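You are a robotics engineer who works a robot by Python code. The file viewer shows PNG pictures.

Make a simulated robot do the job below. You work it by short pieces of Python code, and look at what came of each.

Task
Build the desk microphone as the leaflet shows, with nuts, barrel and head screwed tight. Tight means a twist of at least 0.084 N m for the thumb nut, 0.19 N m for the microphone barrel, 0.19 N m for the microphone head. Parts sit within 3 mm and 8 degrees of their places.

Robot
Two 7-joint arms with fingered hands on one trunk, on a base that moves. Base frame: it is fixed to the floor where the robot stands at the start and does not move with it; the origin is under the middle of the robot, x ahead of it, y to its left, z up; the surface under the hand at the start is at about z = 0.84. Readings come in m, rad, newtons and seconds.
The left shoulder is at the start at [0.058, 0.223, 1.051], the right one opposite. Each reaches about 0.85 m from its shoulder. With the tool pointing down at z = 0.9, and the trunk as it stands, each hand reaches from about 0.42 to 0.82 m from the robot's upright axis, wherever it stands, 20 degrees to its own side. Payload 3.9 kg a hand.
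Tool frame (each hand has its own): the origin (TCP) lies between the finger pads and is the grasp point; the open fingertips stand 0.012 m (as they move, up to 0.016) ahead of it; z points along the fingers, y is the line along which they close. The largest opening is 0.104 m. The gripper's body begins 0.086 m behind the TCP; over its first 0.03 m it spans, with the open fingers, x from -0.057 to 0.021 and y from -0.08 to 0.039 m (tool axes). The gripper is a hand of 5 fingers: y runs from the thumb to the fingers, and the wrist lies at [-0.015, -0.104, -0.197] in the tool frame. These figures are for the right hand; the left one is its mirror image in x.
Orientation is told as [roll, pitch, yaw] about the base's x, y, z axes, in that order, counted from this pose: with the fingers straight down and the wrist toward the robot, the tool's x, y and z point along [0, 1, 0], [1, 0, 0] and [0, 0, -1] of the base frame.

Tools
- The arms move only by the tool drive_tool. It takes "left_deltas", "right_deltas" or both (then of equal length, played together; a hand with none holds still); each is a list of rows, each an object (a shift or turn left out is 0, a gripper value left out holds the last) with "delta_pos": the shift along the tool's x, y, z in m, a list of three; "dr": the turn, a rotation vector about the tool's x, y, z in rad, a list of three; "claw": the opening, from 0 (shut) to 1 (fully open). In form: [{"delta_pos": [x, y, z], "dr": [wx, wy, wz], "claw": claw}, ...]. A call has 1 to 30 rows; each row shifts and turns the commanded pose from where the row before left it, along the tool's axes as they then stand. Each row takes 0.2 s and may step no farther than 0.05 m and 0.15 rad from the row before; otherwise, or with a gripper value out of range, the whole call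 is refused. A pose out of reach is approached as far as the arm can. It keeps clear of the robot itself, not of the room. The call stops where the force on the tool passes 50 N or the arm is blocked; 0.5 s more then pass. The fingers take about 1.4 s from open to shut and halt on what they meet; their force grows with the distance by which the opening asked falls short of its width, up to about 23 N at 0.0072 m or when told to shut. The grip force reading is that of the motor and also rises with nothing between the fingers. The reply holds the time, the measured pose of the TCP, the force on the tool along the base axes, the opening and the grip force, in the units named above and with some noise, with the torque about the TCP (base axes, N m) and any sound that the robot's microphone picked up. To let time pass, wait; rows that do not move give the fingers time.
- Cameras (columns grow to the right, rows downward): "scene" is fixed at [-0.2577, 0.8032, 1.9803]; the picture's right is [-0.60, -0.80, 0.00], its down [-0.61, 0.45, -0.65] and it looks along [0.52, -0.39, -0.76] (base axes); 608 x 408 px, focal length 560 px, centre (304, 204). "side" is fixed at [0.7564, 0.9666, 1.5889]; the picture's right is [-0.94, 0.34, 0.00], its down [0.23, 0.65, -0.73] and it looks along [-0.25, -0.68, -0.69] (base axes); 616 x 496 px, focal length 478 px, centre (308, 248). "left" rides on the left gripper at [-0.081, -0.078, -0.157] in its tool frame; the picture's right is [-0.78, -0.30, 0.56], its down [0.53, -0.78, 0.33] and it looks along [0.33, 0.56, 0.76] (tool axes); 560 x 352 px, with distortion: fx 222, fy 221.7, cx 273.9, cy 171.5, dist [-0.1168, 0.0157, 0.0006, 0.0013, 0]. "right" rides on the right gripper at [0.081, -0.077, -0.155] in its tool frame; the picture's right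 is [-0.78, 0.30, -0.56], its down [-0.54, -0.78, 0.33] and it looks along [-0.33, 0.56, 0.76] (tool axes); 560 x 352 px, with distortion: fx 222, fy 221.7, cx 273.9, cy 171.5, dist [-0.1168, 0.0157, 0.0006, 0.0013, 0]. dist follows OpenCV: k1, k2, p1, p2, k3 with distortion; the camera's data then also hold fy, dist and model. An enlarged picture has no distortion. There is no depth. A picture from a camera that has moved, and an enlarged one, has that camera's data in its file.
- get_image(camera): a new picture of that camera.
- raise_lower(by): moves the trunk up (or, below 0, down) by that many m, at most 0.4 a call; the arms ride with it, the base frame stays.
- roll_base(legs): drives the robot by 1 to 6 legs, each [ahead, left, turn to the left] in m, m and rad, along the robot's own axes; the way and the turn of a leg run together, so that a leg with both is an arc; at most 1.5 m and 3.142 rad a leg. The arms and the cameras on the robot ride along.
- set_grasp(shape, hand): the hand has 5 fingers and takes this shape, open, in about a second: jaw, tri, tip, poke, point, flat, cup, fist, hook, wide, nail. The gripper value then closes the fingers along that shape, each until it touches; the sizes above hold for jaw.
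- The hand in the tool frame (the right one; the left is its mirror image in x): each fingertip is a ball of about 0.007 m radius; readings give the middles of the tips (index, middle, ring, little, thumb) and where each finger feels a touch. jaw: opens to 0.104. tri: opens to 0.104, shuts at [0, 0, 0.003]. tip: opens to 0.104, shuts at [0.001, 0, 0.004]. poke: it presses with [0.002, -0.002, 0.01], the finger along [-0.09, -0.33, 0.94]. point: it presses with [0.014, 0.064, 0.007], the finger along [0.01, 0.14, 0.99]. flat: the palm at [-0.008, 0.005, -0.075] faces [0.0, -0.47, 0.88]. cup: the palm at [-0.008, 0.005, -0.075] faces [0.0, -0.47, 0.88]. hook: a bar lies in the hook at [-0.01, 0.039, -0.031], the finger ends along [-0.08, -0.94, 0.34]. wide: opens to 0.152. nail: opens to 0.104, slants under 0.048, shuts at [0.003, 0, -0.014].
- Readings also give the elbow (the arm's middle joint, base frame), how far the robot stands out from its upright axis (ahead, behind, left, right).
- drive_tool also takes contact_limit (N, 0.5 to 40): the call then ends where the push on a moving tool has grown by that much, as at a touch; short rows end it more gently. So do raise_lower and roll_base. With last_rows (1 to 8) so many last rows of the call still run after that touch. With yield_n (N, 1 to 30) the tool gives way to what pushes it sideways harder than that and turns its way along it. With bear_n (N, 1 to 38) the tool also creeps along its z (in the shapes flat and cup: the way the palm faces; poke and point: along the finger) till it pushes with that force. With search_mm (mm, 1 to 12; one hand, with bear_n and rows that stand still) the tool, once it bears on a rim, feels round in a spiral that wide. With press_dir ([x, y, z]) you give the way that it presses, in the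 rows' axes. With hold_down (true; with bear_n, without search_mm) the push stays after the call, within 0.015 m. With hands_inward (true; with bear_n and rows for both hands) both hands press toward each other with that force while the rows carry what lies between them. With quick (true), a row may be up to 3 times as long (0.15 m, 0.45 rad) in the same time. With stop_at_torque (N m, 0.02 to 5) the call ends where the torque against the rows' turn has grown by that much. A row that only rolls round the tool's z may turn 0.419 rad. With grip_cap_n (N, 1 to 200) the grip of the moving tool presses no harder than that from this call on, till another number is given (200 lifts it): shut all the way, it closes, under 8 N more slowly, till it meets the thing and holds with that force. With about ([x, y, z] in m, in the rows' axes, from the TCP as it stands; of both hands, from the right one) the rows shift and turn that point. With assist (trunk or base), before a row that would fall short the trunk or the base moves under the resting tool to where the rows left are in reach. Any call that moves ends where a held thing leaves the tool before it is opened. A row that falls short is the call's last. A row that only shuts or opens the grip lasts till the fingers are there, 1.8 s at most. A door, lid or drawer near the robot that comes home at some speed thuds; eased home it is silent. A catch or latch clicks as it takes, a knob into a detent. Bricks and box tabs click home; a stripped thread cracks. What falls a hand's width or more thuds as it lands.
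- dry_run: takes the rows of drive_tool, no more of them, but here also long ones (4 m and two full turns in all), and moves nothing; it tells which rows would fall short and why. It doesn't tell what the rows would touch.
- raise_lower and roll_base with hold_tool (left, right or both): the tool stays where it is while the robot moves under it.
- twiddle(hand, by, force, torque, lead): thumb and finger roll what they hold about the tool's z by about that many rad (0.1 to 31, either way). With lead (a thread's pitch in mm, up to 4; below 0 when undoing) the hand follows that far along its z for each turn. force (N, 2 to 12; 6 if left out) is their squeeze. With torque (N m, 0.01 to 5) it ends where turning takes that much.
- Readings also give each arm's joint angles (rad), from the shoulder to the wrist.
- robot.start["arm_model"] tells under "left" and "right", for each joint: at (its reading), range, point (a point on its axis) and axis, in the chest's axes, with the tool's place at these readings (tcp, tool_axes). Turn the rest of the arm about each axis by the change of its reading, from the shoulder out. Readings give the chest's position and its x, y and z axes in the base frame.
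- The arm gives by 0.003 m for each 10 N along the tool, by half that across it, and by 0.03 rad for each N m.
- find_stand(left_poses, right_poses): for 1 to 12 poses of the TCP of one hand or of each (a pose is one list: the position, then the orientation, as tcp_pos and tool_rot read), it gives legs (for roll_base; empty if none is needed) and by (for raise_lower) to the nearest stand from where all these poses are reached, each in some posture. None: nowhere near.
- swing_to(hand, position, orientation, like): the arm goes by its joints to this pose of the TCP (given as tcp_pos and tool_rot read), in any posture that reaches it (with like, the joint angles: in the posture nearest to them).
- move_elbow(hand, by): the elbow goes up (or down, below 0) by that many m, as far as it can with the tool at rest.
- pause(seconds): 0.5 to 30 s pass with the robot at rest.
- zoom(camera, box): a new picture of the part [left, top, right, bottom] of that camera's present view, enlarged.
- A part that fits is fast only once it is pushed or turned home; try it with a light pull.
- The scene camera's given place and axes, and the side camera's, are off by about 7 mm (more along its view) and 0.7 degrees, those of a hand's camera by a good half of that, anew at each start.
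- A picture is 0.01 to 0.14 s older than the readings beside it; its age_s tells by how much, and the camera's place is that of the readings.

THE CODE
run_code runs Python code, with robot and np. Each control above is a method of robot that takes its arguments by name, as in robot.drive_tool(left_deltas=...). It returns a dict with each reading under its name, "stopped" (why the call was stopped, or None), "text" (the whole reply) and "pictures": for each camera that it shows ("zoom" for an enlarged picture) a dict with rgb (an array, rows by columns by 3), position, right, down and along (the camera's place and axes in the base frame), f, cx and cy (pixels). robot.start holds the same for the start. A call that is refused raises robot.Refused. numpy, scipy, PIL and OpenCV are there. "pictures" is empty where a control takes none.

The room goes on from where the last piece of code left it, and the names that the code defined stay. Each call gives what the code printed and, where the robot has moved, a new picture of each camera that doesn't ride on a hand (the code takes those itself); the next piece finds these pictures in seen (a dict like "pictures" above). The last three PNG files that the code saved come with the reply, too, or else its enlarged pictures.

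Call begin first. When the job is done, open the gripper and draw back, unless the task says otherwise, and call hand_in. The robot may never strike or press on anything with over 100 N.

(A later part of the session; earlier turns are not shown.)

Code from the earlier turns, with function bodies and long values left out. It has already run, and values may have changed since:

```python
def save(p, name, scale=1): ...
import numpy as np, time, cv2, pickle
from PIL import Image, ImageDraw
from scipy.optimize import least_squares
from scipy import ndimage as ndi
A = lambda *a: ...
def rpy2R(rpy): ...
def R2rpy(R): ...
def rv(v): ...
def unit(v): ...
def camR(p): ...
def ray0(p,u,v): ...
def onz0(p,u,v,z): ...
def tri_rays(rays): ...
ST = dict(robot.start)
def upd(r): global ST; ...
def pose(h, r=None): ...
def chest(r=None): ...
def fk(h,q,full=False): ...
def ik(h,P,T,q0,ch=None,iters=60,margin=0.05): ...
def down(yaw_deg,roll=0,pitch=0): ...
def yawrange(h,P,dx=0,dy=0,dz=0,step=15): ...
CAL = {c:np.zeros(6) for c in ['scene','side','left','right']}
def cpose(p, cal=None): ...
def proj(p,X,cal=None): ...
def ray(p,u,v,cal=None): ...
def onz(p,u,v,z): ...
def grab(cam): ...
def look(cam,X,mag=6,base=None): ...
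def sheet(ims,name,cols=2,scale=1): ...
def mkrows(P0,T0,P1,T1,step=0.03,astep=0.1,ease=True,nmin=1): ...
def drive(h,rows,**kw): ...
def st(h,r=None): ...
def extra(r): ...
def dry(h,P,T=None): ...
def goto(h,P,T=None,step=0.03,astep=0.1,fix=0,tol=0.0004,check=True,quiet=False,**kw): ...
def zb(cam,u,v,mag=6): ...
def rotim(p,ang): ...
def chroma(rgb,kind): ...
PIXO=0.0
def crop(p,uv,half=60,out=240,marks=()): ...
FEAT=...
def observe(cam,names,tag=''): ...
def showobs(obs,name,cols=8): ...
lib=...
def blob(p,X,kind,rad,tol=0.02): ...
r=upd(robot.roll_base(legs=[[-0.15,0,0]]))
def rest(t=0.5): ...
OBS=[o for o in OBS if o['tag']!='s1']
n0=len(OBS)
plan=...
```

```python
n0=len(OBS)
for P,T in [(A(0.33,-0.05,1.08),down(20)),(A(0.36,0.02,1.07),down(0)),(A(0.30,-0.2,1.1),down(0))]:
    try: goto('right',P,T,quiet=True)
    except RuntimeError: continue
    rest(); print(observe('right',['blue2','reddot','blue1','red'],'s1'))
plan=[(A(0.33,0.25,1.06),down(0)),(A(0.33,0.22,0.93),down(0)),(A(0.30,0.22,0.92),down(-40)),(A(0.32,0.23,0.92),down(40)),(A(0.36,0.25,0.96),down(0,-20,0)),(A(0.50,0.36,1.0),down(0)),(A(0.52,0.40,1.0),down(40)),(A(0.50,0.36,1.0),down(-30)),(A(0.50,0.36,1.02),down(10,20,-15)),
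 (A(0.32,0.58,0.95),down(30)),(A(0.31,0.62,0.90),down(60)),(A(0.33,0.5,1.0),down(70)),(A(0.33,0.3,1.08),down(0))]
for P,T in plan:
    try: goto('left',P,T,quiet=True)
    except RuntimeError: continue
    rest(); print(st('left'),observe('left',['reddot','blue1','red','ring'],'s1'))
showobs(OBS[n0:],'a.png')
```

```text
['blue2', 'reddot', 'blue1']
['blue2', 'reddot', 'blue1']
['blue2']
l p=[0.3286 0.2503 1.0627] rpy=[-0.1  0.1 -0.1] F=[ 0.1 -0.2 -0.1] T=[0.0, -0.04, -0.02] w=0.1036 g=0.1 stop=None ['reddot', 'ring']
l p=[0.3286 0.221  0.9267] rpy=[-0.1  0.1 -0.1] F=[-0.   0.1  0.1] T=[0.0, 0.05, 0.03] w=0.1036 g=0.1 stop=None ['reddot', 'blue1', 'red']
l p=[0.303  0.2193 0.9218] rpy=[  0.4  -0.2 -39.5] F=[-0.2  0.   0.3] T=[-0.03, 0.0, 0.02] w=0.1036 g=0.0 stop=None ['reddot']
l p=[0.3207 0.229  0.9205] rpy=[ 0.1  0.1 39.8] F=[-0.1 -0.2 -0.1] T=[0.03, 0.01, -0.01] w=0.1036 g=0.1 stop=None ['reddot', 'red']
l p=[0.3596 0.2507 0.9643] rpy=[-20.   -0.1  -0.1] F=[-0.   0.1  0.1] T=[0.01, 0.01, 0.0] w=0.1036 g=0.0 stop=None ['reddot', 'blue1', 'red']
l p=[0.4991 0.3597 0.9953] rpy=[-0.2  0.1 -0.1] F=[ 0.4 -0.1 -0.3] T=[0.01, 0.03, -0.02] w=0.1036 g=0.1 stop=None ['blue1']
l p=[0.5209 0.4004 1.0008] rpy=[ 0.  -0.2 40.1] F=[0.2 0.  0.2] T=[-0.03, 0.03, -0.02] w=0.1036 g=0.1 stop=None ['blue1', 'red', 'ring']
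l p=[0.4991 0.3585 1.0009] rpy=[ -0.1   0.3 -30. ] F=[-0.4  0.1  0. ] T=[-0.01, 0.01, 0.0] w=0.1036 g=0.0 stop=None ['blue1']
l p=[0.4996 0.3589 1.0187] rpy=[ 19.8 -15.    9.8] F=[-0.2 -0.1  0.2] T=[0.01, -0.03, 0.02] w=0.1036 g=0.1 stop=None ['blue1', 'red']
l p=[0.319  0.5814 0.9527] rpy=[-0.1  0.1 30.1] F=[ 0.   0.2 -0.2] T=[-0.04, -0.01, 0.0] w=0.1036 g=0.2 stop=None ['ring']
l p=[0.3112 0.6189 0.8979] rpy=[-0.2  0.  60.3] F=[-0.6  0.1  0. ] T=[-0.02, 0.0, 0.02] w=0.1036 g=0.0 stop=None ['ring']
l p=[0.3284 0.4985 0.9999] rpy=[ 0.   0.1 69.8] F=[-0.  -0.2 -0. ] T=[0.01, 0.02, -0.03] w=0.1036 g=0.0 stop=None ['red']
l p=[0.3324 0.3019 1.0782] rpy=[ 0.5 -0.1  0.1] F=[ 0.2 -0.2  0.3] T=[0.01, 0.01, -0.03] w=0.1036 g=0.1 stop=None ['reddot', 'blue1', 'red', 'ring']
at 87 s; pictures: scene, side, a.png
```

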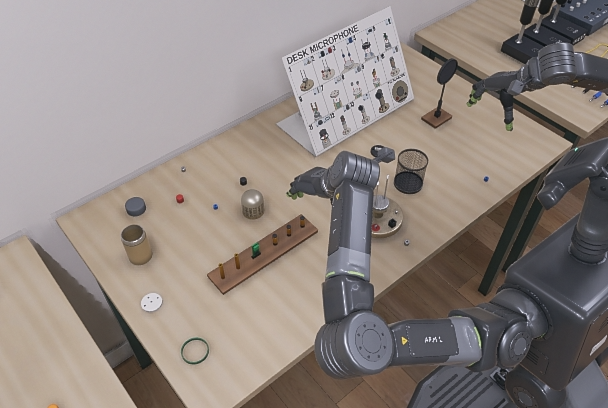

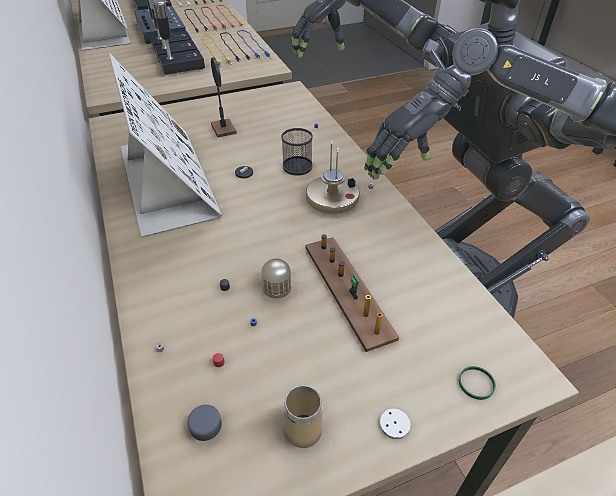

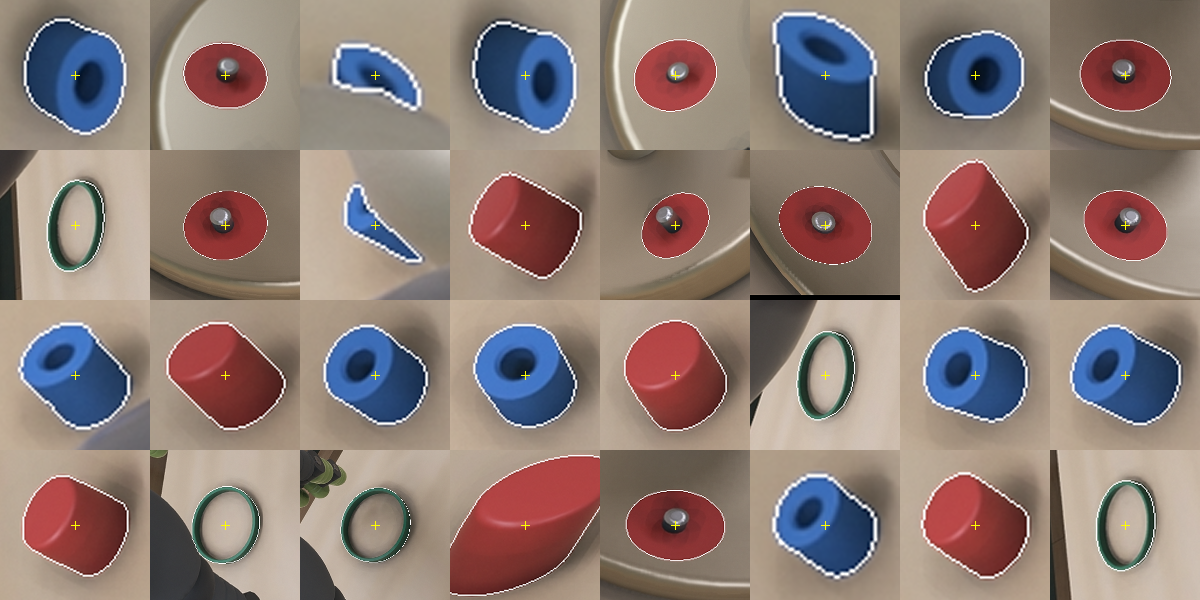

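```python
bad=[OBS[n0+i] for i in (2,10,27)]
OBS=[o for o in OBS if not any(o is b for b in bad)]
lib = r'''
from scipy.spatial import ConvexHull
TH=np.linspace(0,2*np.pi,48,endpoint=False); CIRC=np.c_[np.cos(TH),np.sin(TH),0*TH]
DIM={'blue1':(0.005,0.010),'blue2':(0.005,0.010),'red':(0.0085,0.016),'ring':(0.027,0.006),'reddot':(0.011,0.0001)}
def silcent(p,X,r,h,cal=None):
    pts=np.vstack([X+CIRC*r+A(0,0,h/2),X+CIRC*r-A(0,0,h/2)])
    uv=proj(p,pts,cal); v=uv[ConvexHull(uv).vertices]; w=np.roll(v,-1,0)
    cr=v[:,0]*w[:,1]-v[:,1]*w[:,0]; a=cr.sum()/2
    return ((v+w)*cr[:,None]).sum(0)/(6*a), abs(a)
def bundle(obs,cams,verbose=True):
    names=sorted({o['n'] for o in obs})
    x0=np.r_[np.concatenate([CAL[c] for c in cams]),np.concatenate([FEAT[n][0] for n in names])]
    def un(x):
        cal=dict(CAL); cal.update({c:x[6*i:6*i+6] for i,c in enumerate(cams)})
        return cal,{n:x[6*len(cams)+3*i:6*len(cams)+3*i+3] for i,n in enumerate(names)}
    def res(x,pr=True):
        cal,F=un(x); R=[]
        for o in obs:
            p=o['p']; X=F[o['n']]; oo,RR=cpose(p,cal); d=((X-oo)@RR)[2]
            c=silcent(p,X,*DIM[o['n']],cal)[0] if o['n'] in DIM else proj(p,X,cal)
            e=(c-o['uv'])*d/p['f']*1000
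            R.append(e/(0.1+0.3*d) if pr else e)
        if not pr: return np.array(R)
        return np.r_[np.concatenate(R),np.concatenate([np.r_[cal[c][:3]/0.012,cal[c][3:]/0.007] for c in cams])]
    s=least_squares(res,x0,loss='soft_l1',x_scale=0.001,diff_step=None)
    cal,F=un(s.x); E=res(s.x,False)
    cov=np.linalg.inv(s.jac.T@s.jac); sd=np.sqrt(np.diag(cov))
    for i,c in enumerate(cams): print(c,np.degrees(cal[c][:3]).round(3),(cal[c][3:]*1000).round(2),'sd',np.degrees(sd[6*i:6*i+3]).round(3),(sd[6*i+3:6*i+6]*1000).round(2))
    for n in names: print(n,F[n])
    if verbose:
        for o,e in zip(obs,E): print(o['p']['cam'][:2],o['tag'],o['n'],e.round(2),end=' ; ')
    print('\nrms',np.sqrt((E**2).mean()))
    return cal,F
'''
open('lib5.py','w').write(lib); exec(lib)
cal,F=bundle([o for o in OBS if o['p']['cam'] in('left','right')],['left','right'])
Image.new('RGB',(8,8)).save('a.png')
```

```text
left [ 0.183 -0.032  0.108] [ 1.7  -0.34 -9.03] sd [0.053 0.054 0.052] [0.75 0.46 0.55]
right [-0.325  0.023 -0.206] [ -2.45  -1.24 -12.02] sd [0.057 0.054 0.058] [0.44 0.39 0.56]
blue1 [0.6614 0.3966 0.8455]
blue2 [ 0.2842 -0.2635  0.8472]
red [0.7435 0.4595 0.8486]
reddot [0.335  0.1127 0.8618]
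ring [0.3298 0.6538 0.8453]
le s0 blue1 [-0.1  0. ] ; le s0 red [-0.29 -0.32] ; le s0 ring [0.04 0.15] ; le s0 reddot [0.38 0.22] ; ri s0 blue2 [0.03 0.68] ; le s1 blue1 [-0.59 -0.13] ; le s1 red [-0.65 -0.06] ; le s1 reddot [-1.18 -0.15] ; ri s1 blue2 [-0.25 -0.22] ; ri s1 blue2 [-0.88 -0.1 ] ; ri s1 blue2 [-0.69  0.5 ] ; ri s1 blue2 [0.38 1.11] ; ri s1 blue2 [-0.44 -0.04] ; ri s1 blue2 [ 0.22 -1.17] ; ri s1 blue2 [ 0.02 -1.56] ; ri s1 blue2 [ 0.03 -0.  ] ; ri s1 blue2 [-0.17 -0.92] ; ri s1 reddot [-0.02 -2.6 ] ; ri s1 blue2 [1.7  1.43] ; ri s1 reddot [-0.01  1.4 ] ; ri s1 blue2 [-0.06 -1.08] ; ri s1 reddot [0.08 0.08] ; ri s1 blue1 [ 2.08 -0.01] ; ri s1 blue2 [0.   0.28] ; le s1 reddot [ 0.37 -0.44] ; le s1 ring [ 0.66 -0.01] ; le s1 reddot [-0.64  1.01] ; le s1 red [-0.02  1.5 ] ; le s1 reddot [0.06 0.09] ; le s1 reddot [ 0.28 -0.06] ; le s1 red [ 0.49 -0.12] ; le s1 reddot [-0.79 -1.14] ; le s1 blue1 [ 0.18 -0.98] ; le s1 red [ 0.2  -0.98] ; le s1 blue1 [-0.67 -0.93] ; le s1 blue1 [-0.37  0.33] ; le s1 red [-0.36  0.21] ; le s1 ring [-0.24  0.08] ; le s1 blue1 [0.03 0.31] ; le s1 blue1 [0.57 0.52] ; le s1 red [0.37 0.26] ; le s1 ring [ 0.58 -0.76] ; le s1 ring [-0.44 -0.38] ; le s1 reddot [-0.04  0.28] ; le s1 blue1 [0.21 0.11] ; le s1 red [ 0.02 -0.07] ; le s1 ring [0.17 0.08] ; 
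rms 0.6765440223113482
at 87 s; pictures: a.png
```

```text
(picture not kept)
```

```python
obs=[o for o in OBS if o['p']['cam'] in('left','right')]
names=sorted({o['n'] for o in obs}); cams=['left','right']
def test(usef,usek,uses0):
    x0=np.r_[np.concatenate([cal[c] for c in cams]),np.concatenate([F[n] for n in names]),np.zeros(4),np.zeros(6)]
    def res(x,pr=True):
        cl=dict(CAL); cl.update({c:x[6*i:6*i+6] for i,c in enumerate(cams)}); FF={n:x[12+3*i:15+3*i] for i,n in enumerate(names)}
        ex=x[-10:-6]; s0=x[-6:]; R=[]
        for o in obs:
            p=o['p']; X=FF[o['n']]
            if o['tag']=='s0': X=X+s0[:3]+np.cross(s0[3:],X-A(0,0,0.84))
            oo,RR=cpose(p,cl); d=((X-oo)@RR)[2]; i=cams.index(p['cam'])
            c=silcent(p,X,*DIM[o['n']],cl)[0]; pp=A(p['cx'],p['cy']); n=(c-pp)/p['f']
            c=pp+p['f']*n*(1+ex[i]+ex[2+i]*(n@n))
            e=(c-o['uv'])*d/p['f']*1000
            R.append(e/(0.1+0.3*d) if pr else e)
        if not pr: return np.array(R)
        return np.r_[np.concatenate(R),x[:12]/0.01,ex[:2]/(0.02 if usef else 1e-6),ex[2:]/(0.02 if usek else 1e-6),s0/(0.005 if uses0 else 1e-7)]
    s=least_squares(res,x0,loss='soft_l1',x_scale=0.001)
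    E=res(s.x,False); print(usef,usek,uses0,'rms',np.sqrt((E**2).mean()),s.x[:12]*1000,s.x[-10:]*1000)
    return E
test(1,0,0); E=test(1,1,1)
for o,e in zip(obs,E): print(o['p']['cam'][:2],o['tag'],o['n'],o['p']['tool'][0],np.degrees(R2rpy(o['p']['tool'][1])).round(0),e.round(2),o['p']['age_s'])
Image.new('RGB',(8,8)).save('a.png')
```

```text
1 0 0 rms 0.655005928532806 [ 2.9618  0.0649  1.5348  1.2979 -0.4795 -6.9604 -4.7906  3.433  -1.6516 -3.5554 -0.7124 -8.3117] [ -5.3828 -10.8848  -0.       0.       0.       0.      -0.      -0.       0.       0.    ]
1 1 1 rms 0.5989577781083187 [ 3.8519 -0.3012  1.5247  1.6568  0.1885 -5.8691 -0.2417  4.3069 -0.952  -3.9367  0.7497 -8.3336] [ -6.0701 -22.5552  -1.8992  14.1494   1.1196  -0.8504  -1.6489   3.66     1.0116   1.5382]
le s0 blue1 [0.3537 0.3367 1.0887] [-0.  0.  0.] [0.1  0.04] 0.03
le s0 red [0.3537 0.3367 1.0887] [-0.  0.  0.] [-0.03 -0.15] 0.03
le s0 ring [0.3537 0.3367 1.0887] [-0.  0.  0.] [0.01 0.1 ] 0.03
le s0 reddot [0.3537 0.3367 1.0887] [-0.  0.  0.] [-0.12  0.01] 0.03
ri s0 blue2 [ 0.3816 -0.2422  1.0966] [0. 0. 0.] [0.08 0.09] 0.043
le s1 blue1 [0.2025 0.3351 1.0884] [-0.  0. -0.] [-0.55  0.04] 0.045
le s1 red [0.2025 0.3351 1.0884] [-0.  0. -0.] [-0.44  0.12] 0.045
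le s1 reddot [0.2025 0.3351 1.0884] [-0.  0. -0.] [-1.54 -0.11] 0.045
ri s1 blue2 [ 0.2316 -0.244   1.0974] [ 0. -0.  0.] [-0.04  0.07] 0.046
ri s1 blue2 [ 0.2887 -0.2416  1.    ] [ 0. -0.  0.] [-0.85 -0.16] 0.045
ri s1 blue2 [ 0.2905 -0.2483  0.9002] [ 0. -0.  0.] [-0.74  0.21] 0.025
ri s1 blue2 [ 0.3004 -0.2494  0.9003] [ 0.  0. 40.] [0.17 0.18] 0.054
ri s1 blue2 [ 0.2897 -0.2493  0.9008] [  0.  -0. -35.] [-0.09  0.09] 0.047
ri s1 blue2 [ 0.2901 -0.2504  0.8997] [ -0.  -0. -70.] [ 1.09 -0.93] 0.042
ri s1 blue2 [ 0.3401 -0.2797  0.9295] [20. -0. -0.] [-0.05 -1.28] 0.035
ri s1 blue2 [ 0.2997 -0.25    0.9214] [-20.   0.  -0.] [ 0.02 -0.15] 0.03
ri s1 blue2 [ 0.2496 -0.2515  1.0791] [-0. -0. 45.] [-0.14 -1.67] 0.041
ri s1 reddot [ 0.2496 -0.2515  1.0791] [-0. -0. 45.] [ 0.42 -0.31] 0.041
ri s1 blue2 [ 0.3279 -0.0493  1.0819] [-0. -0. 20.] [1.48 2.41] 0.052
ri s1 reddot [ 0.3279 -0.0493  1.0819] [-0. -0. 20.] [0.16 1.23] 0.052
ri s1 blue2 [0.3625 0.021  1.068 ] [0. 0. 0.] [-0.23 -0.6 ] 0.048
ri s1 reddot [0.3625 0.021  1.068 ] [0. 0. 0.] [-0.28  0.09] 0.048
ri s1 blue1 [0.3625 0.021  1.068 ] [0. 0. 0.] [0.   0.01] 0.048
ri s1 blue2 [ 0.2979 -0.2003  1.1014] [-0. -0.  0.] [0.09 0.26] 0.042
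le s1 reddot [0.3286 0.2503 1.0627] [-0.  0. -0.] [ 0.39 -0.1 ] 0.052
le s1 ring [0.3286 0.2503 1.0627] [-0.  0. -0.] [ 0.82 -0.04] 0.052
le s1 reddot [0.3286 0.221  0.9267] [-0.  0. -0.] [-0.39  1.09] 0.031
le s1 red [0.3286 0.221  0.9267] [-0.  0. -0.] [-0.13  1.27] 0.031
le s1 reddot [0.303  0.2193 0.9218] [  0.  -0. -40.] [ 0.02 -0.04] 0.026
le s1 reddot [0.3207 0.229  0.9205] [ 0.  0. 40.] [0.58 0.19] 0.052
le s1 red [0.3207 0.229  0.9205] [ 0.  0. 40.] [ 0.24 -0.12] 0.052
le s1 reddot [0.3596 0.2507 0.9643] [-20.  -0.  -0.] [-0.37 -0.78] 0.047
le s1 blue1 [0.3596 0.2507 0.9643] [-20.  -0.  -0.] [ 0.07 -1.3 ] 0.047
le s1 red [0.3596 0.2507 0.9643] [-20.  -0.  -0.] [ 0.24 -1.34] 0.047
le s1 blue1 [0.4991 0.3597 0.9953] [-0.  0. -0.] [-0.67 -1.17] 0.042
le s1 blue1 [0.5209 0.4004 1.0008] [ 0. -0. 40.] [-0.06  0.09] 0.037
le s1 red [0.5209 0.4004 1.0008] [ 0. -0. 40.] [-0.27  0.07] 0.037
le s1 ring [0.5209 0.4004 1.0008] [ 0. -0. 40.] [-0.32  0.08] 0.037
le s1 blue1 [0.4991 0.3585 1.0009] [ -0.   0. -30.] [-0.04  0.08] 0.029
le s1 blue1 [0.4996 0.3589 1.0187] [ 20. -15.  10.] [0.7  0.31] 0.04
le s1 red [0.4996 0.3589 1.0187] [ 20. -15.  10.] [0.18 0.15] 0.04
le s1 ring [0.319  0.5814 0.9527] [-0.  0. 30.] [ 0.53 -0.44] 0.051
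le s1 ring [0.3112 0.6189 0.8979] [-0.  0. 60.] [-0.44 -0.34] 0.047
le s1 reddot [0.3324 0.3019 1.0782] [ 1. -0.  0.] [0.13 0.54] 0.036
le s1 blue1 [0.3324 0.3019 1.0782] [ 1. -0.  0.] [0.18 0.03] 0.036
le s1 red [0.3324 0.3019 1.0782] [ 1. -0.  0.] [ 0.1  -0.09] 0.036
le s1 ring [0.3324 0.3019 1.0782] [ 1. -0.  0.] [0.26 0.15] 0.036
at 87 s; pictures: a.png
```

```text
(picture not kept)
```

```python
for c in cams: CAL[c]=cal[c].copy()
for n in names: FEAT[n][0]=F[n].copy()
Pt=A(0.32,0.21,0.93); Tt=down(0)
goto('left',Pt+A(0,0.03,0.1),Tt,quiet=True)
for dlt in [A(0,0,.03),A(0,0,-.02),A(.03,0,0),A(-.03,0,0),A(0,.03,0),A(0,-.015,0),A(0,0,.03)]:
    goto('left',Pt+dlt,Tt,quiet=True); goto('left',Pt,Tt,quiet=True); rest()
    out=[]
    for k in range(2):
        X,kind,rad=FEAT['reddot']; p=look('left',X); uv=blob(p,X,kind,rad)
        out.append((onz(p,*uv,X[2])-X)[:2]*1000)
    print(dlt,((pose('left')[0]-Pt)*1000).round(1),np.array(ST['left_tool_rot']),np.round(out,2).ravel(),ST['left_joint angles'])
Image.new('RGB',(8,8)).save('a.png')
```

```text
[0.   0.   0.03] [ 1.8  0.8 -1.2] [0.004 0.    0.004] [-0.31 -0.31 -0.31 -0.31] [-0.607, 2.206, 0.915, 2.217, 1.3, -1.1, 1.319]
[ 0.    0.   -0.02] [-2.1 -0.5  1. ] [0.003 0.001 0.003] [-1.14 -0.91 -1.13 -0.91] [-0.623, 2.196, 0.937, 2.227, 1.297, -1.119, 1.323]
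[0.03 0.   0.  ] [ 0.7  0.5 -0.5] [ 0.    -0.006  0.002] [-1.2  -0.93 -1.2  -0.93] [-0.62, 2.199, 0.918, 2.218, 1.286, -1.096, 1.323]
[-0.03  0.    0.  ] [ 0.8  1.1 -1.5] [-0.003  0.001  0.003] [-1.18 -0.63 -1.18 -0.62] [-0.602, 2.197, 0.918, 2.22, 1.307, -1.101, 1.314]
[0.   0.03 0.  ] [-1.7 -0.6  2. ] [ 0.003  0.001 -0.001] [-1.29 -0.43 -1.29 -0.43] [-0.623, 2.197, 0.934, 2.224, 1.299, -1.112, 1.316]
[ 0.    -0.015  0.   ] [ 1.1  1.1 -1.5] [-0.002 -0.003 -0.002] [-0.28 -1.91 -0.27 -1.91] [-0.621, 2.192, 0.92, 2.225, 1.286, -1.1, 1.318]
[0.   0.   0.03] [-0.9  2.6 -0.9] [ 0.006  0.002 -0.002] [ 0.23 -1.06  0.22 -1.06] [-0.627, 2.194, 0.927, 2.222, 1.295, -1.108, 1.312]
at 103 s; pictures: scene, side, a.png
```

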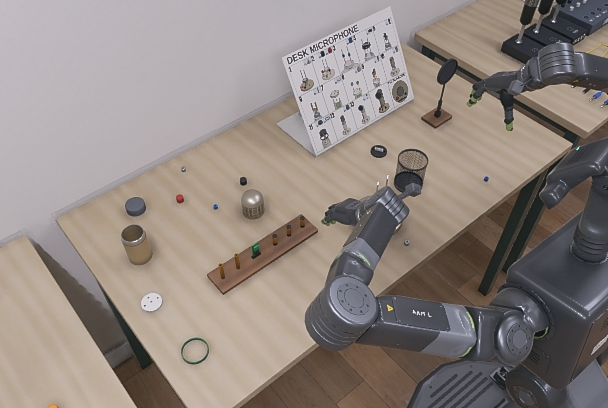

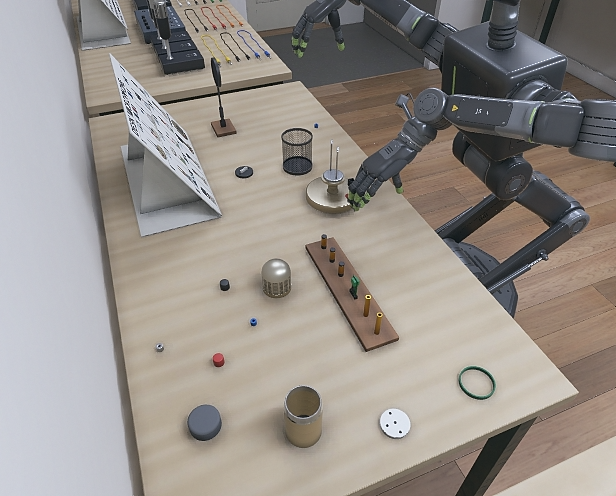

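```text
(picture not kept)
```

```python
def nudge(h,d,w=None,extra_rows=0,**kw):
    P,T=pose(h); row={'delta_pos':(T.T@np.array(d,float)).tolist()}
    if w is not None: row['dr']=(T.T@np.array(w,float)).tolist()
    return drive(h,[row]+[{}]*extra_rows,**kw)
def meas():
    X,kind,rad=FEAT['reddot']; p=look('left',X); uv=blob(p,X,kind,rad)
    P=pose('left')[0]
    return P, P-np.r_[(onz(p,*uv,X[2])-X)[:2],0]
P0,Q0=meas(); cum=np.zeros(3)
for d in [A(.5,0,0)]*5+[A(-.5,0,0)]*6+[A(0,.5,0)]*5+[A(0,-.5,0)]*6+[A(0,0,.5)]*3+[A(0,0,-.5)]*4:
    r=nudge('left',d/1000,extra_rows=1); cum+=d
    P,Q=meas(); print(cum,((P-P0)*1000).round(1),((Q-Q0)*1000).round(2)[:2],r['left_tool_rot'],r['time'])
Image.new('RGB',(8,8)).save('a.png')
```

```text
[0.5 0.  0. ] [ 0.9 -1.   0.2] [ 2.3 -0.4] [0.006, 0.002, -0.002] 103.9
[1. 0. 0.] [ 0.6 -0.8 -0.5] [0.86 0.11] [0.006, 0.002, -0.002] 104.4
[1.5 0.  0. ] [ 2.1 -0.4  0.7] [ 3.1  -0.96] [0.006, 0.002, 0.0] 104.9
[2. 0. 0.] [ 2.  -0.5  0.8] [ 3.02 -1.08] [0.006, 0.002, -0.002] 105.4
[2.5 0.  0. ] [ 3.1 -0.5  1. ] [ 3.25 -0.49] [0.006, 0.002, -0.002] 105.9
[2. 0. 0.] [ 3.9 -1.1  3.3] [ 3.23 -1.12] [0.006, 0.002, -0.002] 106.4
[1.5 0.  0. ] [ 3.9 -1.   3.4] [ 3.2  -1.09] [0.006, 0.002, -0.002] 106.9
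[1. 0. 0.] [ 1.3 -1.1  1.4] [ 2.41 -1.37] [0.006, 0.002, -0.002] 107.4
[0.5 0.  0. ] [ 1.5 -1.1  1.4] [ 2.55 -1.42] [0.006, 0.002, -0.002] 107.9
[0. 0. 0.] [ 1.  -1.4  1.2] [ 2.11 -1.65] [0.006, 0.002, -0.002] 108.5
[-0.5  0.   0. ] [ 0.1 -0.4  0.9] [ 1.07 -0.39] [0.006, 0.002, -0.002] 109.0
[-0.5  0.5  0. ] [ 0.1 -0.4  1. ] [ 1.08 -0.34] [0.006, 0.002, -0.002] 109.5
[-0.5  1.   0. ] [ 0.5 -0.1  1.2] [ 0.45 -0.31] [0.006, 0.002, -0.002] 110.0
[-0.5  1.5  0. ] [-0.2  1.4  1.5] [0.45 1.38] [0.006, 0.002, -0.002] 110.5
[-0.5  2.   0. ] [-0.1  1.5  1.6] [0.68 1.58] [0.006, 0.002, 0.0] 111.0
[-0.5  2.5  0. ] [0.7 2.2 0.3] [1.9 1. ] [0.006, 0.002, -0.002] 111.5
[-0.5  2.   0. ] [0.7 2.2 0.3] [1.71 1.09] [0.006, 0.002, -0.002] 112.0
[-0.5  1.5  0. ] [0.2 0.9 1.3] [1.81 0.23] [0.006, 0.002, -0.002] 112.5
[-0.5  1.   0. ] [-0.2  0.7  1.1] [1.46 0.  ] [0.006, 0.002, -0.002] 113.0
[-0.5  0.5  0. ] [-0.2  0.7  1.2] [1.41 0.04] [0.006, 0.002, -0.002] 113.5
[-0.5  0.   0. ] [ 0.7 -0.8  1.3] [ 0.85 -2.16] [0.006, 0.002, -0.002] 114.2
[-0.5 -0.5  0. ] [-0.1 -0.1  0.3] [1.05 1.37] [0.006, 0.002, -0.002] 115.0
[-0.5 -0.5  0.5] [ 0.6 -1.3  1.5] [ 1.45 -0.47] [0.006, 0.002, -0.002] 115.5
[-0.5 -0.5  1. ] [-1.4 -0.3  1.4] [-1.55  0.12] [0.006, 0.002, -0.002] 116.0
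[-0.5 -0.5  1.5] [1.4 0.3 3.2] [2.24 0.2 ] [0.006, 0.002, 0.0] 116.5
[-0.5 -0.5  1. ] [ 0.9 -0.1  2.8] [0.75 0.59] [0.006, 0.002, -0.002] 117.3
[-0.5 -0.5  0.5] [0.9 0.  3. ] [0.78 0.61] [0.006, 0.002, -0.002] 117.8
[-0.5 -0.5  0. ] [0.2 1.6 1.6] [0.57 0.13] [0.006, 0.002, 0.0] 118.4
[-0.5 -0.5 -0.5] [-0.1 -0.4  1.1] [-0.87 -0.5 ] [0.006, 0.002, -0.002] 119.1
at 119 s; pictures: scene, side, a.png
```

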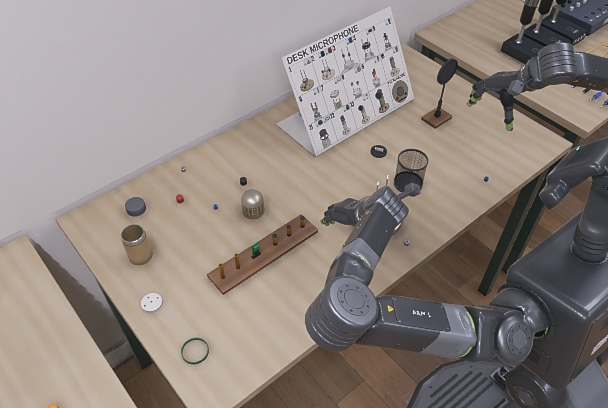

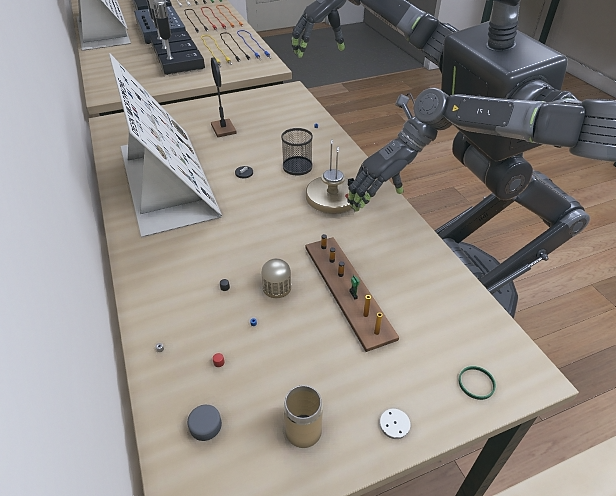

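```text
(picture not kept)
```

```python
P0,Q0=meas(); cum=np.zeros(3); q0=np.array(ST['left_joint angles']); c0=np.array(ST['chest position'])
def rep(tag):
    P,Q=meas(); print(tag,cum,((P-P0)*1000).round(1),((Q-Q0)*1000).round(1)[:2],((np.array(ST['left_joint angles'])-q0)*1000).round(0),((np.array(ST['chest position'])-c0)*1000).round(1),ST['chest axes'][0][2],ST['time'])
for d in [A(1,0,0),A(1,0,0),A(0,1,0),A(0,0,-1),A(0,0,-1),A(-1,0,0)]:
    r=nudge('left',d/1000); cum+=d; rep('mv ')
    rest(0.5); rep('p.5')
    rest(1.5); rep('p2 ')
    drive('left',[{}]*5); rep('row')
Image.new('RGB',(8,8)).save('a.png')
```

```text
mv  [1. 0. 0.] [ 0.  -0.1  0. ] [ 0. -0.] [0. 0. 0. 0. 0. 0. 0.] [ 0.  -0.1  0. ] -0.1634 119.4
p.5 [1. 0. 0.] [0.  0.  0.1] [0.2 0. ] [0. 0. 0. 0. 0. 0. 0.] [ 0.  -0.1  0. ] -0.1634 119.9
p2  [1. 0. 0.] [0. 0. 0.] [0. 0.] [0. 0. 0. 0. 0. 0. 0.] [ 0.  -0.1  0. ] -0.1634 121.4
row [1. 0. 0.] [0. 0. 0.] [0. 0.] [0. 0. 0. 0. 0. 0. 0.] [ 0.  -0.1  0. ] -0.1634 122.5
mv  [2. 0. 0.] [1.2 1.7 0.7] [2.9 1.5] [-1.  2. -2. -5.  0.  2. -4.] [ 0.  -0.1  0. ] -0.1634 123.1
p.5 [2. 0. 0.] [1.1 1.6 0.6] [2.9 1.3] [-1.  2. -2. -5.  0.  4. -4.] [ 0.  -0.1  0. ] -0.1634 123.6
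p2  [2. 0. 0.] [1.1 1.6 0.6] [2.8 1.3] [-1.  2. -2. -5.  0.  2. -4.] [ 0.  -0.1  0. ] -0.1634 125.1
row [2. 0. 0.] [1.1 1.6 0.6] [2.8 1.3] [-1.  2. -2. -5.  0.  2. -4.] [ 0.  -0.1  0. ] -0.1634 126.2
mv  [2. 1. 0.] [3.5 1.6 0.1] [5.7 1.6] [-1.  0. -2. -9.  0.  4. -7.] [ 0.  -0.1  0. ] -0.1634 126.9
p.5 [2. 1. 0.] [3.4 1.7 0.1] [5.5 1.8] [-1.  0. -2. -7.  0.  4. -7.] [ 0.  -0.1  0. ] -0.1634 127.4
p2  [2. 1. 0.] [3.4 1.7 0.1] [5.5 1.7] [-1.  0. -2. -9.  0.  4. -7.] [0. 0. 0.] -0.1634 128.9
row [2. 1. 0.] [3.4 1.7 0.1] [5.5 1.7] [-1.  0. -2. -9.  0.  4. -7.] [0. 0. 0.] -0.1634 130.0
mv  [ 2.  1. -1.] [ 3.   1.5 -0.4] [5.4 1.8] [-3.  2. -4. -5. -4.  5. -2.] [0. 0. 0.] -0.1633 130.7
p.5 [ 2.  1. -1.] [ 3.3  1.  -0.4] [5.7 1. ] [-5.  4. -4. -7. -4.  5.  0.] [0. 0. 0.] -0.1634 131.2
p2  [ 2.  1. -1.] [ 3.3  1.  -0.3] [5.7 1. ] [-5.  4. -4. -7. -4.  5.  0.] [ 0.  -0.1  0. ] -0.1634 132.7
row [ 2.  1. -1.] [ 3.3  1.  -0.3] [5.7 1. ] [-5.  4. -4. -7. -4.  5.  0.] [ 0.  -0.1  0. ] -0.1634 133.8
mv  [ 2.  1. -2.] [ 2.2  1.4 -2. ] [4.1 1. ] [-7.  4. -4. -3. -7.  5.  3.] [ 0.  -0.1  0. ] -0.1634 134.3
p.5 [ 2.  1. -2.] [ 2.2  1.4 -2.1] [3.9 1. ] [-7.  4. -4. -3. -7.  5.  3.] [ 0.  -0.1  0. ] -0.1634 134.8
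p2  [ 2.  1. -2.] [ 2.2  1.4 -2. ] [4. 1.] [-7.  4. -4. -3. -7.  5.  3.] [ 0.  -0.1  0. ] -0.1634 136.3
row [ 2.  1. -2.] [ 2.3  1.4 -2. ] [4.1 1. ] [-7.  4. -4. -3. -7.  5.  3.] [ 0.  -0.1  0. ] -0.1634 137.4
mv  [ 1.  1. -2.] [-0.8  1.  -1.5] [1.2 0.5] [-3. -2. -6.  0. -9.  5.  3.] [ 0.  -0.1  0. ] -0.1634 137.9
p.5 [ 1.  1. -2.] [-0.7  1.1 -1.5] [1.4 0.6] [-3.  0. -6.  0. -9.  5.  3.] [ 0.  -0.1  0. ] -0.1634 138.4
p2  [ 1.  1. -2.] [-0.7  1.  -1.5] [1.4 0.5] [-3.  0. -6.  0. -9.  5.  3.] [ 0.  -0.1  0. ] -0.1634 139.9
row [ 1.  1. -2.] [-0.7  1.  -1.5] [1.4 0.6] [-3.  0. -6.  0. -9.  5.  3.] [ 0.  -0.1  0. ] -0.1634 141.0
at 141 s; pictures: scene, side, a.png
```

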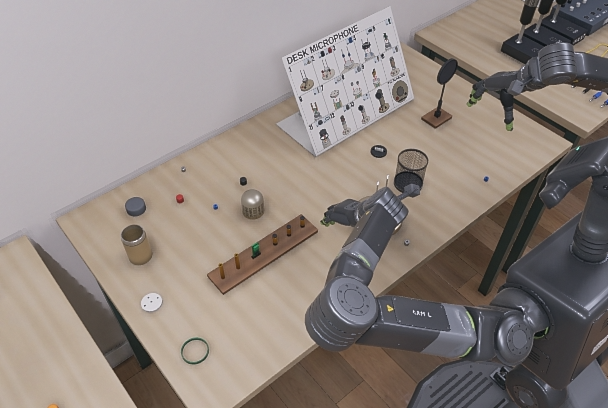

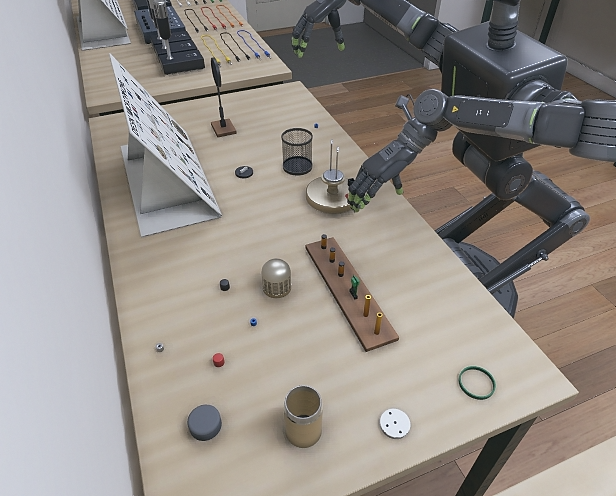

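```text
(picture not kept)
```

```python
goto('left',A(0.34,0.30,1.05),down(0),quiet=True)
goto('right',A(0.33,0.0,1.08),down(30),quiet=True)
def claw(h,c,**kw): return drive(h,[{'claw':float(c)}],**kw)
ims=[]
for shp in ['tip','nail','tri']:
    r=upd(robot.set_grasp(shape=shp,hand='left')); print(shp,'open',r['left_fingertips'])
    for c in [0.3,0.1]:
        r=claw('left',c); print(shp,c,r['left_grip_width'],r['left_fingertips'],extra(r))
    X=pose('left')[0]+A(0,0,0.04)
    ims+= [look('side',X,4),look('left',pose('left')[0],3)]
    claw('left',1)
sheet(ims,'a.png',2)
```

```text
tip open [[-0.0004, 0.0583, 0.0027], [0.009, -0.0023, -0.0441], [0.0252, -0.0071, -0.0517], [0.0376, -0.0085, -0.0567], [0.0007, -0.0589, 0.0018]]
tip 0.3 0.0314 [[0.0001, 0.022, 0.004], [0.0087, -0.0038, -0.0462], [0.0249, -0.0066, -0.0563], [0.0358, -0.0074, -0.0617], [-0.0004, -0.0239, 0.0025]] left joints allow a turn about the tool's z of: [2.269, -1.571]
tip 0.1 0.0087 [[-0.0009, 0.0114, 0.0044], [0.0087, -0.0038, -0.0462], [0.0252, -0.007, -0.0549], [0.0358, -0.0074, -0.0617], [0.0007, -0.0116, 0.0032]] left joints allow a turn about the tool's z of: [2.269, -1.571]
nail open [[-0.0005, 0.0583, 0.0018], [0.0087, -0.0038, -0.0462], [0.0252, -0.007, -0.0549], [0.0358, -0.0074, -0.0617], [-0.0014, -0.0598, 0.0015]]
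nail 0.3 0.0318 [[-0.0025, 0.0228, -0.0146], [0.0087, -0.0038, -0.0462], [0.0249, -0.0059, -0.0562], [0.0358, -0.0074, -0.0617], [-0.002, -0.0231, -0.0146]] left joints allow a turn about the tool's z of: [2.269, -1.571]
nail 0.1 0.0102 [[-0.0035, 0.0112, -0.0138], [0.0087, -0.0038, -0.0462], [0.0249, -0.0059, -0.0562], [0.0372, -0.0078, -0.062], [-0.0026, -0.0127, -0.0158]] left joints allow a turn about the tool's z of: [2.269, -1.571]
tri open [[-0.009, 0.0582, 0.003], [0.0085, 0.0525, 0.0029], [0.0252, -0.0073, -0.0548], [0.0372, -0.0078, -0.062], [-0.0001, -0.0593, 0.002]]
tri 0.3 0.0294 [[-0.0075, 0.0207, 0.0039], [0.0086, 0.0201, 0.0028], [0.0245, -0.0071, -0.0557], [0.0354, -0.0083, -0.0614], [0.0005, -0.0199, 0.0012]] left joints allow a turn about the tool's z of: [2.269, -1.571]
tri 0.1 0.0097 [[-0.0083, 0.0094, 0.003], [0.0092, 0.0089, 0.003], [0.025, -0.0068, -0.0574], [0.0354, -0.0077, -0.0629], [-0.0008, -0.0064, 0.0008]] left joints allow a turn about the tool's z of: [2.269, -1.571]
at 172 s; pictures: scene, side, a.png
```

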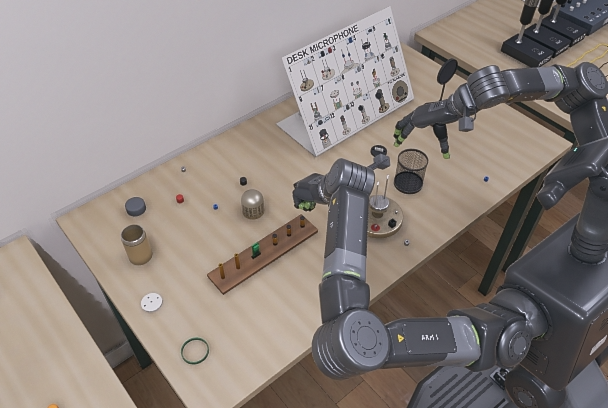

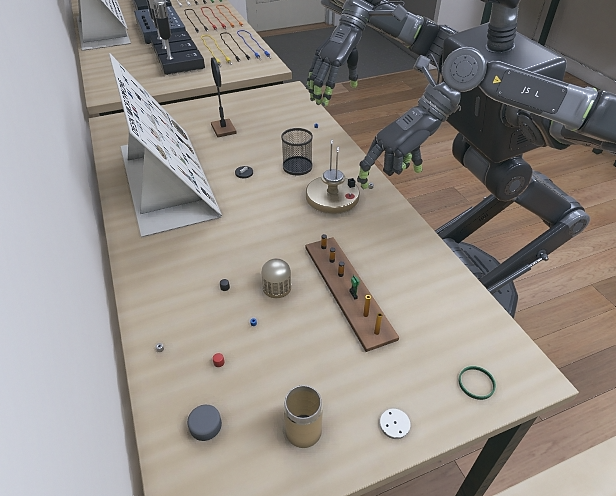

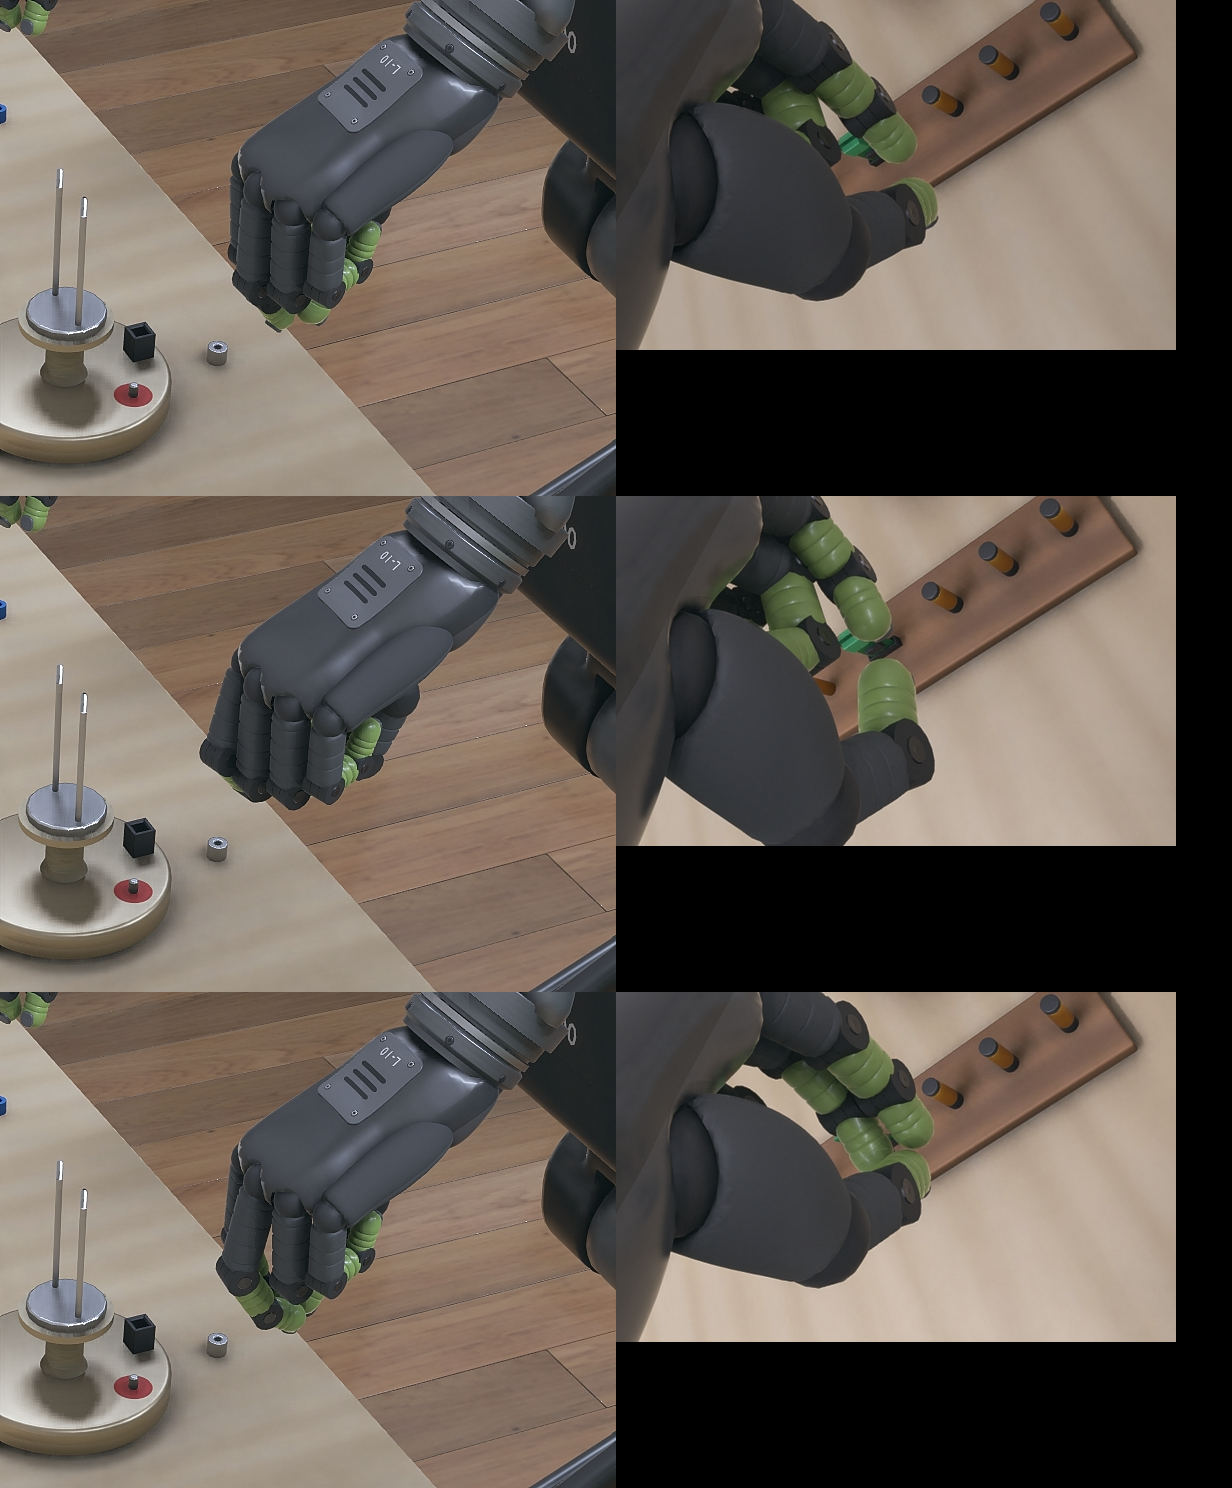

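```python
cal,F=bundle(OBS,['left','right','side','scene'],False)
CAL.update({k:v.copy() for k,v in cal.items()})
for n in F: FEAT[n][0]=F[n].copy()
def drawpts(im,uv,col=(255,255,0),k=1):
    for q in np.asarray(uv).reshape(-1,2):
        x,y=int(round((q[0]+0.5)*k-0.5)),int(round((q[1]+0.5)*k-0.5))
        if 0<=x<im.shape[1] and 0<=y<im.shape[0]: im[y,x]=col
def sphere_sil(p,C,r,n=80):
    o,R=cpose(p); d=unit(C-o); a=unit(np.cross(d,A(0.3,0.5,0.1))); b=np.cross(d,a); t=np.linspace(0,2*np.pi,n)
    return C+r*(np.outer(np.cos(t),a)+np.outer(np.sin(t),b))
ims=[]
for h in ['left','right']:
    upd(robot.set_grasp(shape='tip',hand=h)); claw(h,0.15); rest()
    P,T=pose(h); p=look(h,P,6); im=p['rgb'].copy()
    for tip in np.array(ST[h+'_fingertips'])[[0,4]]: drawpts(im,proj(p,sphere_sil(p,P+T@tip,0.007)))
    drawpts(im,proj(p,sphere_sil(p,P,0.0005)),(255,0,0)); ims.append(im); print(ST[h+'_fingertips'])
P,T=pose('right')
for c in ['side','scene']:
    p=look(c,P,6); im=p['rgb'].copy()
    for tip in np.array(ST['right_fingertips']): drawpts(im,proj(p,sphere_sil(p,P+T@tip,0.007)))
    ims.append(im)
sheet(ims,'a.png',2)
```

```text
left [ 0.172 -0.032  0.088] [ 1.63 -0.42 -9.02] sd [0.049 0.049 0.051] [0.58 0.43 0.47]
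right [-0.317  0.038 -0.187] [ -2.47  -1.21 -12.06] sd [0.054 0.053 0.051] [0.43 0.38 0.51]
side [-0.233  0.024 -0.162] [-0.77  0.92 -0.41] sd [0.067 0.175 0.141] [3.39 1.5  1.17]
scene [0.368 0.416 0.508] [  2.33   1.62 -18.35] sd [0.182 0.124 0.065] [3.32 4.78 1.69]
blue1 [0.6612 0.3965 0.8457]
blue2 [ 0.2842 -0.2634  0.8472]
red [0.7433 0.4595 0.8487]
reddot [0.3351 0.1127 0.8619]
ring [0.3297 0.654  0.8452]

rms 0.618134531583587
[[-0.0001, 0.014, 0.004], [0.0092, -0.0028, -0.0478], [0.0247, -0.0076, -0.0549], [0.0361, -0.008, -0.0626], [0.0004, -0.0151, 0.0035]]
[[-0.0004, 0.0143, 0.0039], [-0.009, -0.004, -0.0474], [-0.0249, -0.007, -0.0548], [-0.0354, -0.008, -0.0615], [0.0006, -0.0159, 0.0036]]
at 179 s; pictures: scene, side, a.png
```

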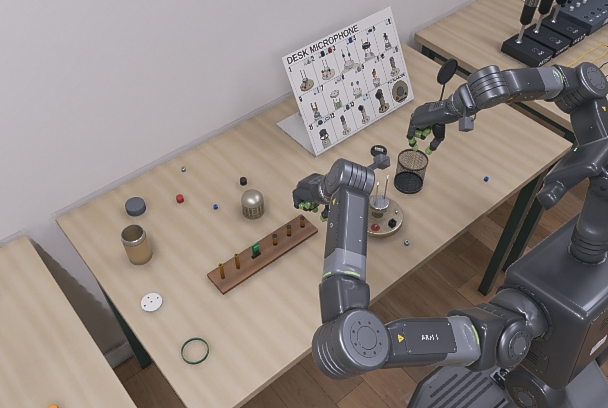

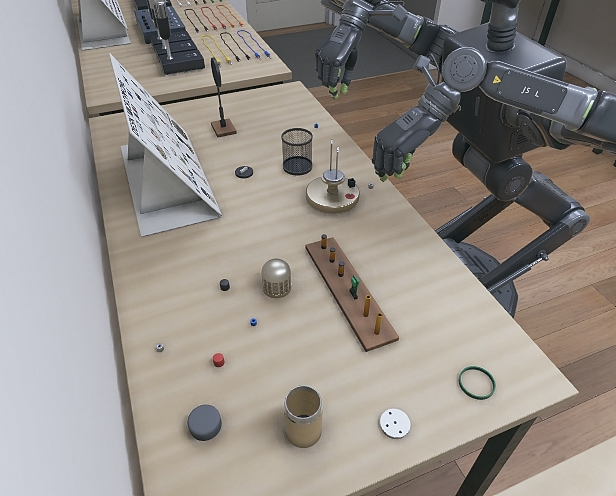

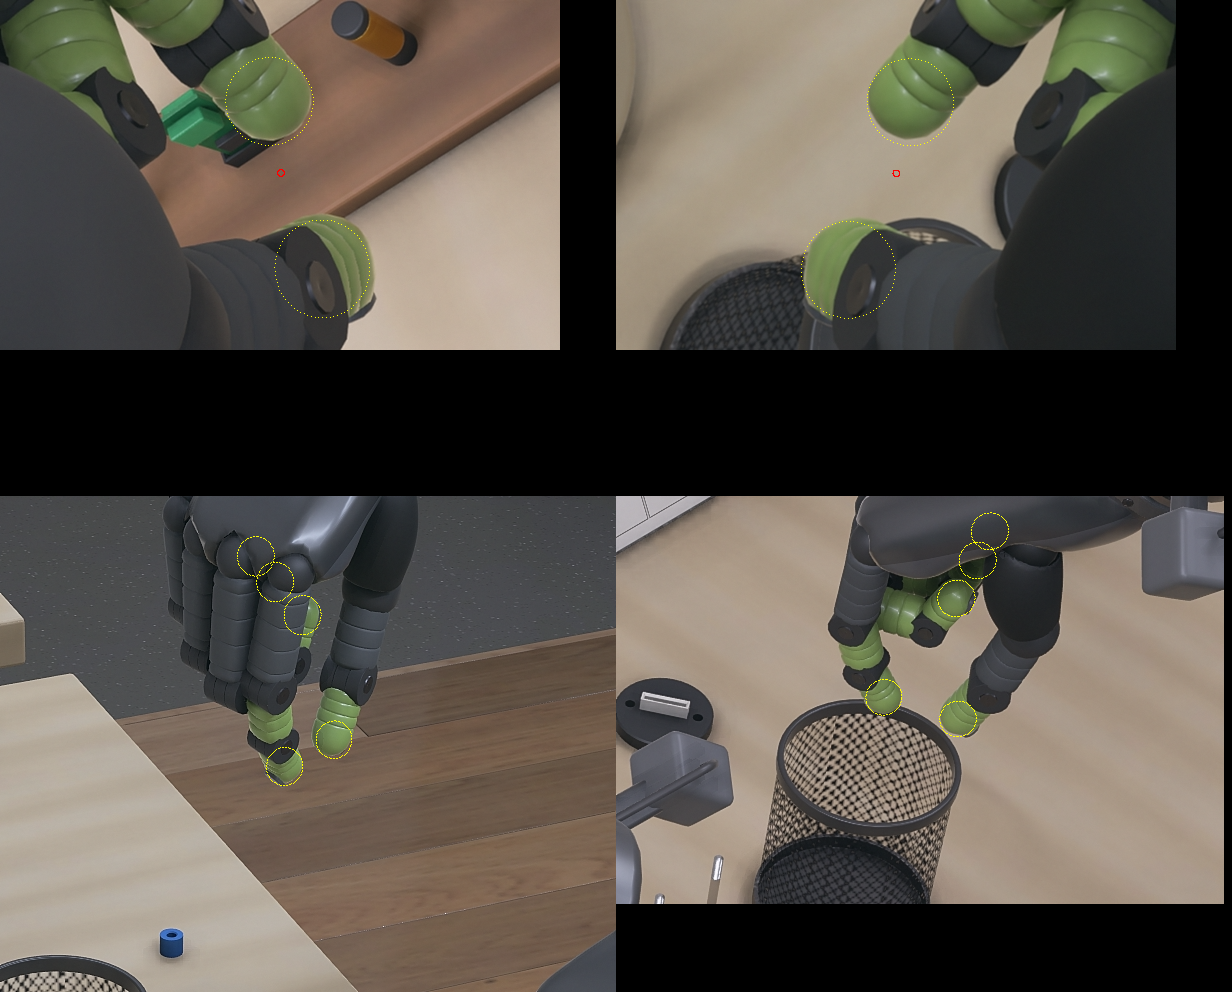

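```python
goto('left',A(0.34,0.28,1.05),down(0),quiet=True)
goto('right',A(0.30,-0.10,1.05),down(45),quiet=True); rest()
C=A(0.367,0.078,0.925)
V={'side':look('side',C,5),'scene':look('scene',C,4.5),'left':look('left',C,2.6),'right':look('right',C,2.6)}
sheet([V['side'],V['scene']],'a.png',1,2)
sheet([V['left'],V['right']],'b.png',1,2)
```

```text
at 182 s; pictures: scene, side, a.png, b.png
```

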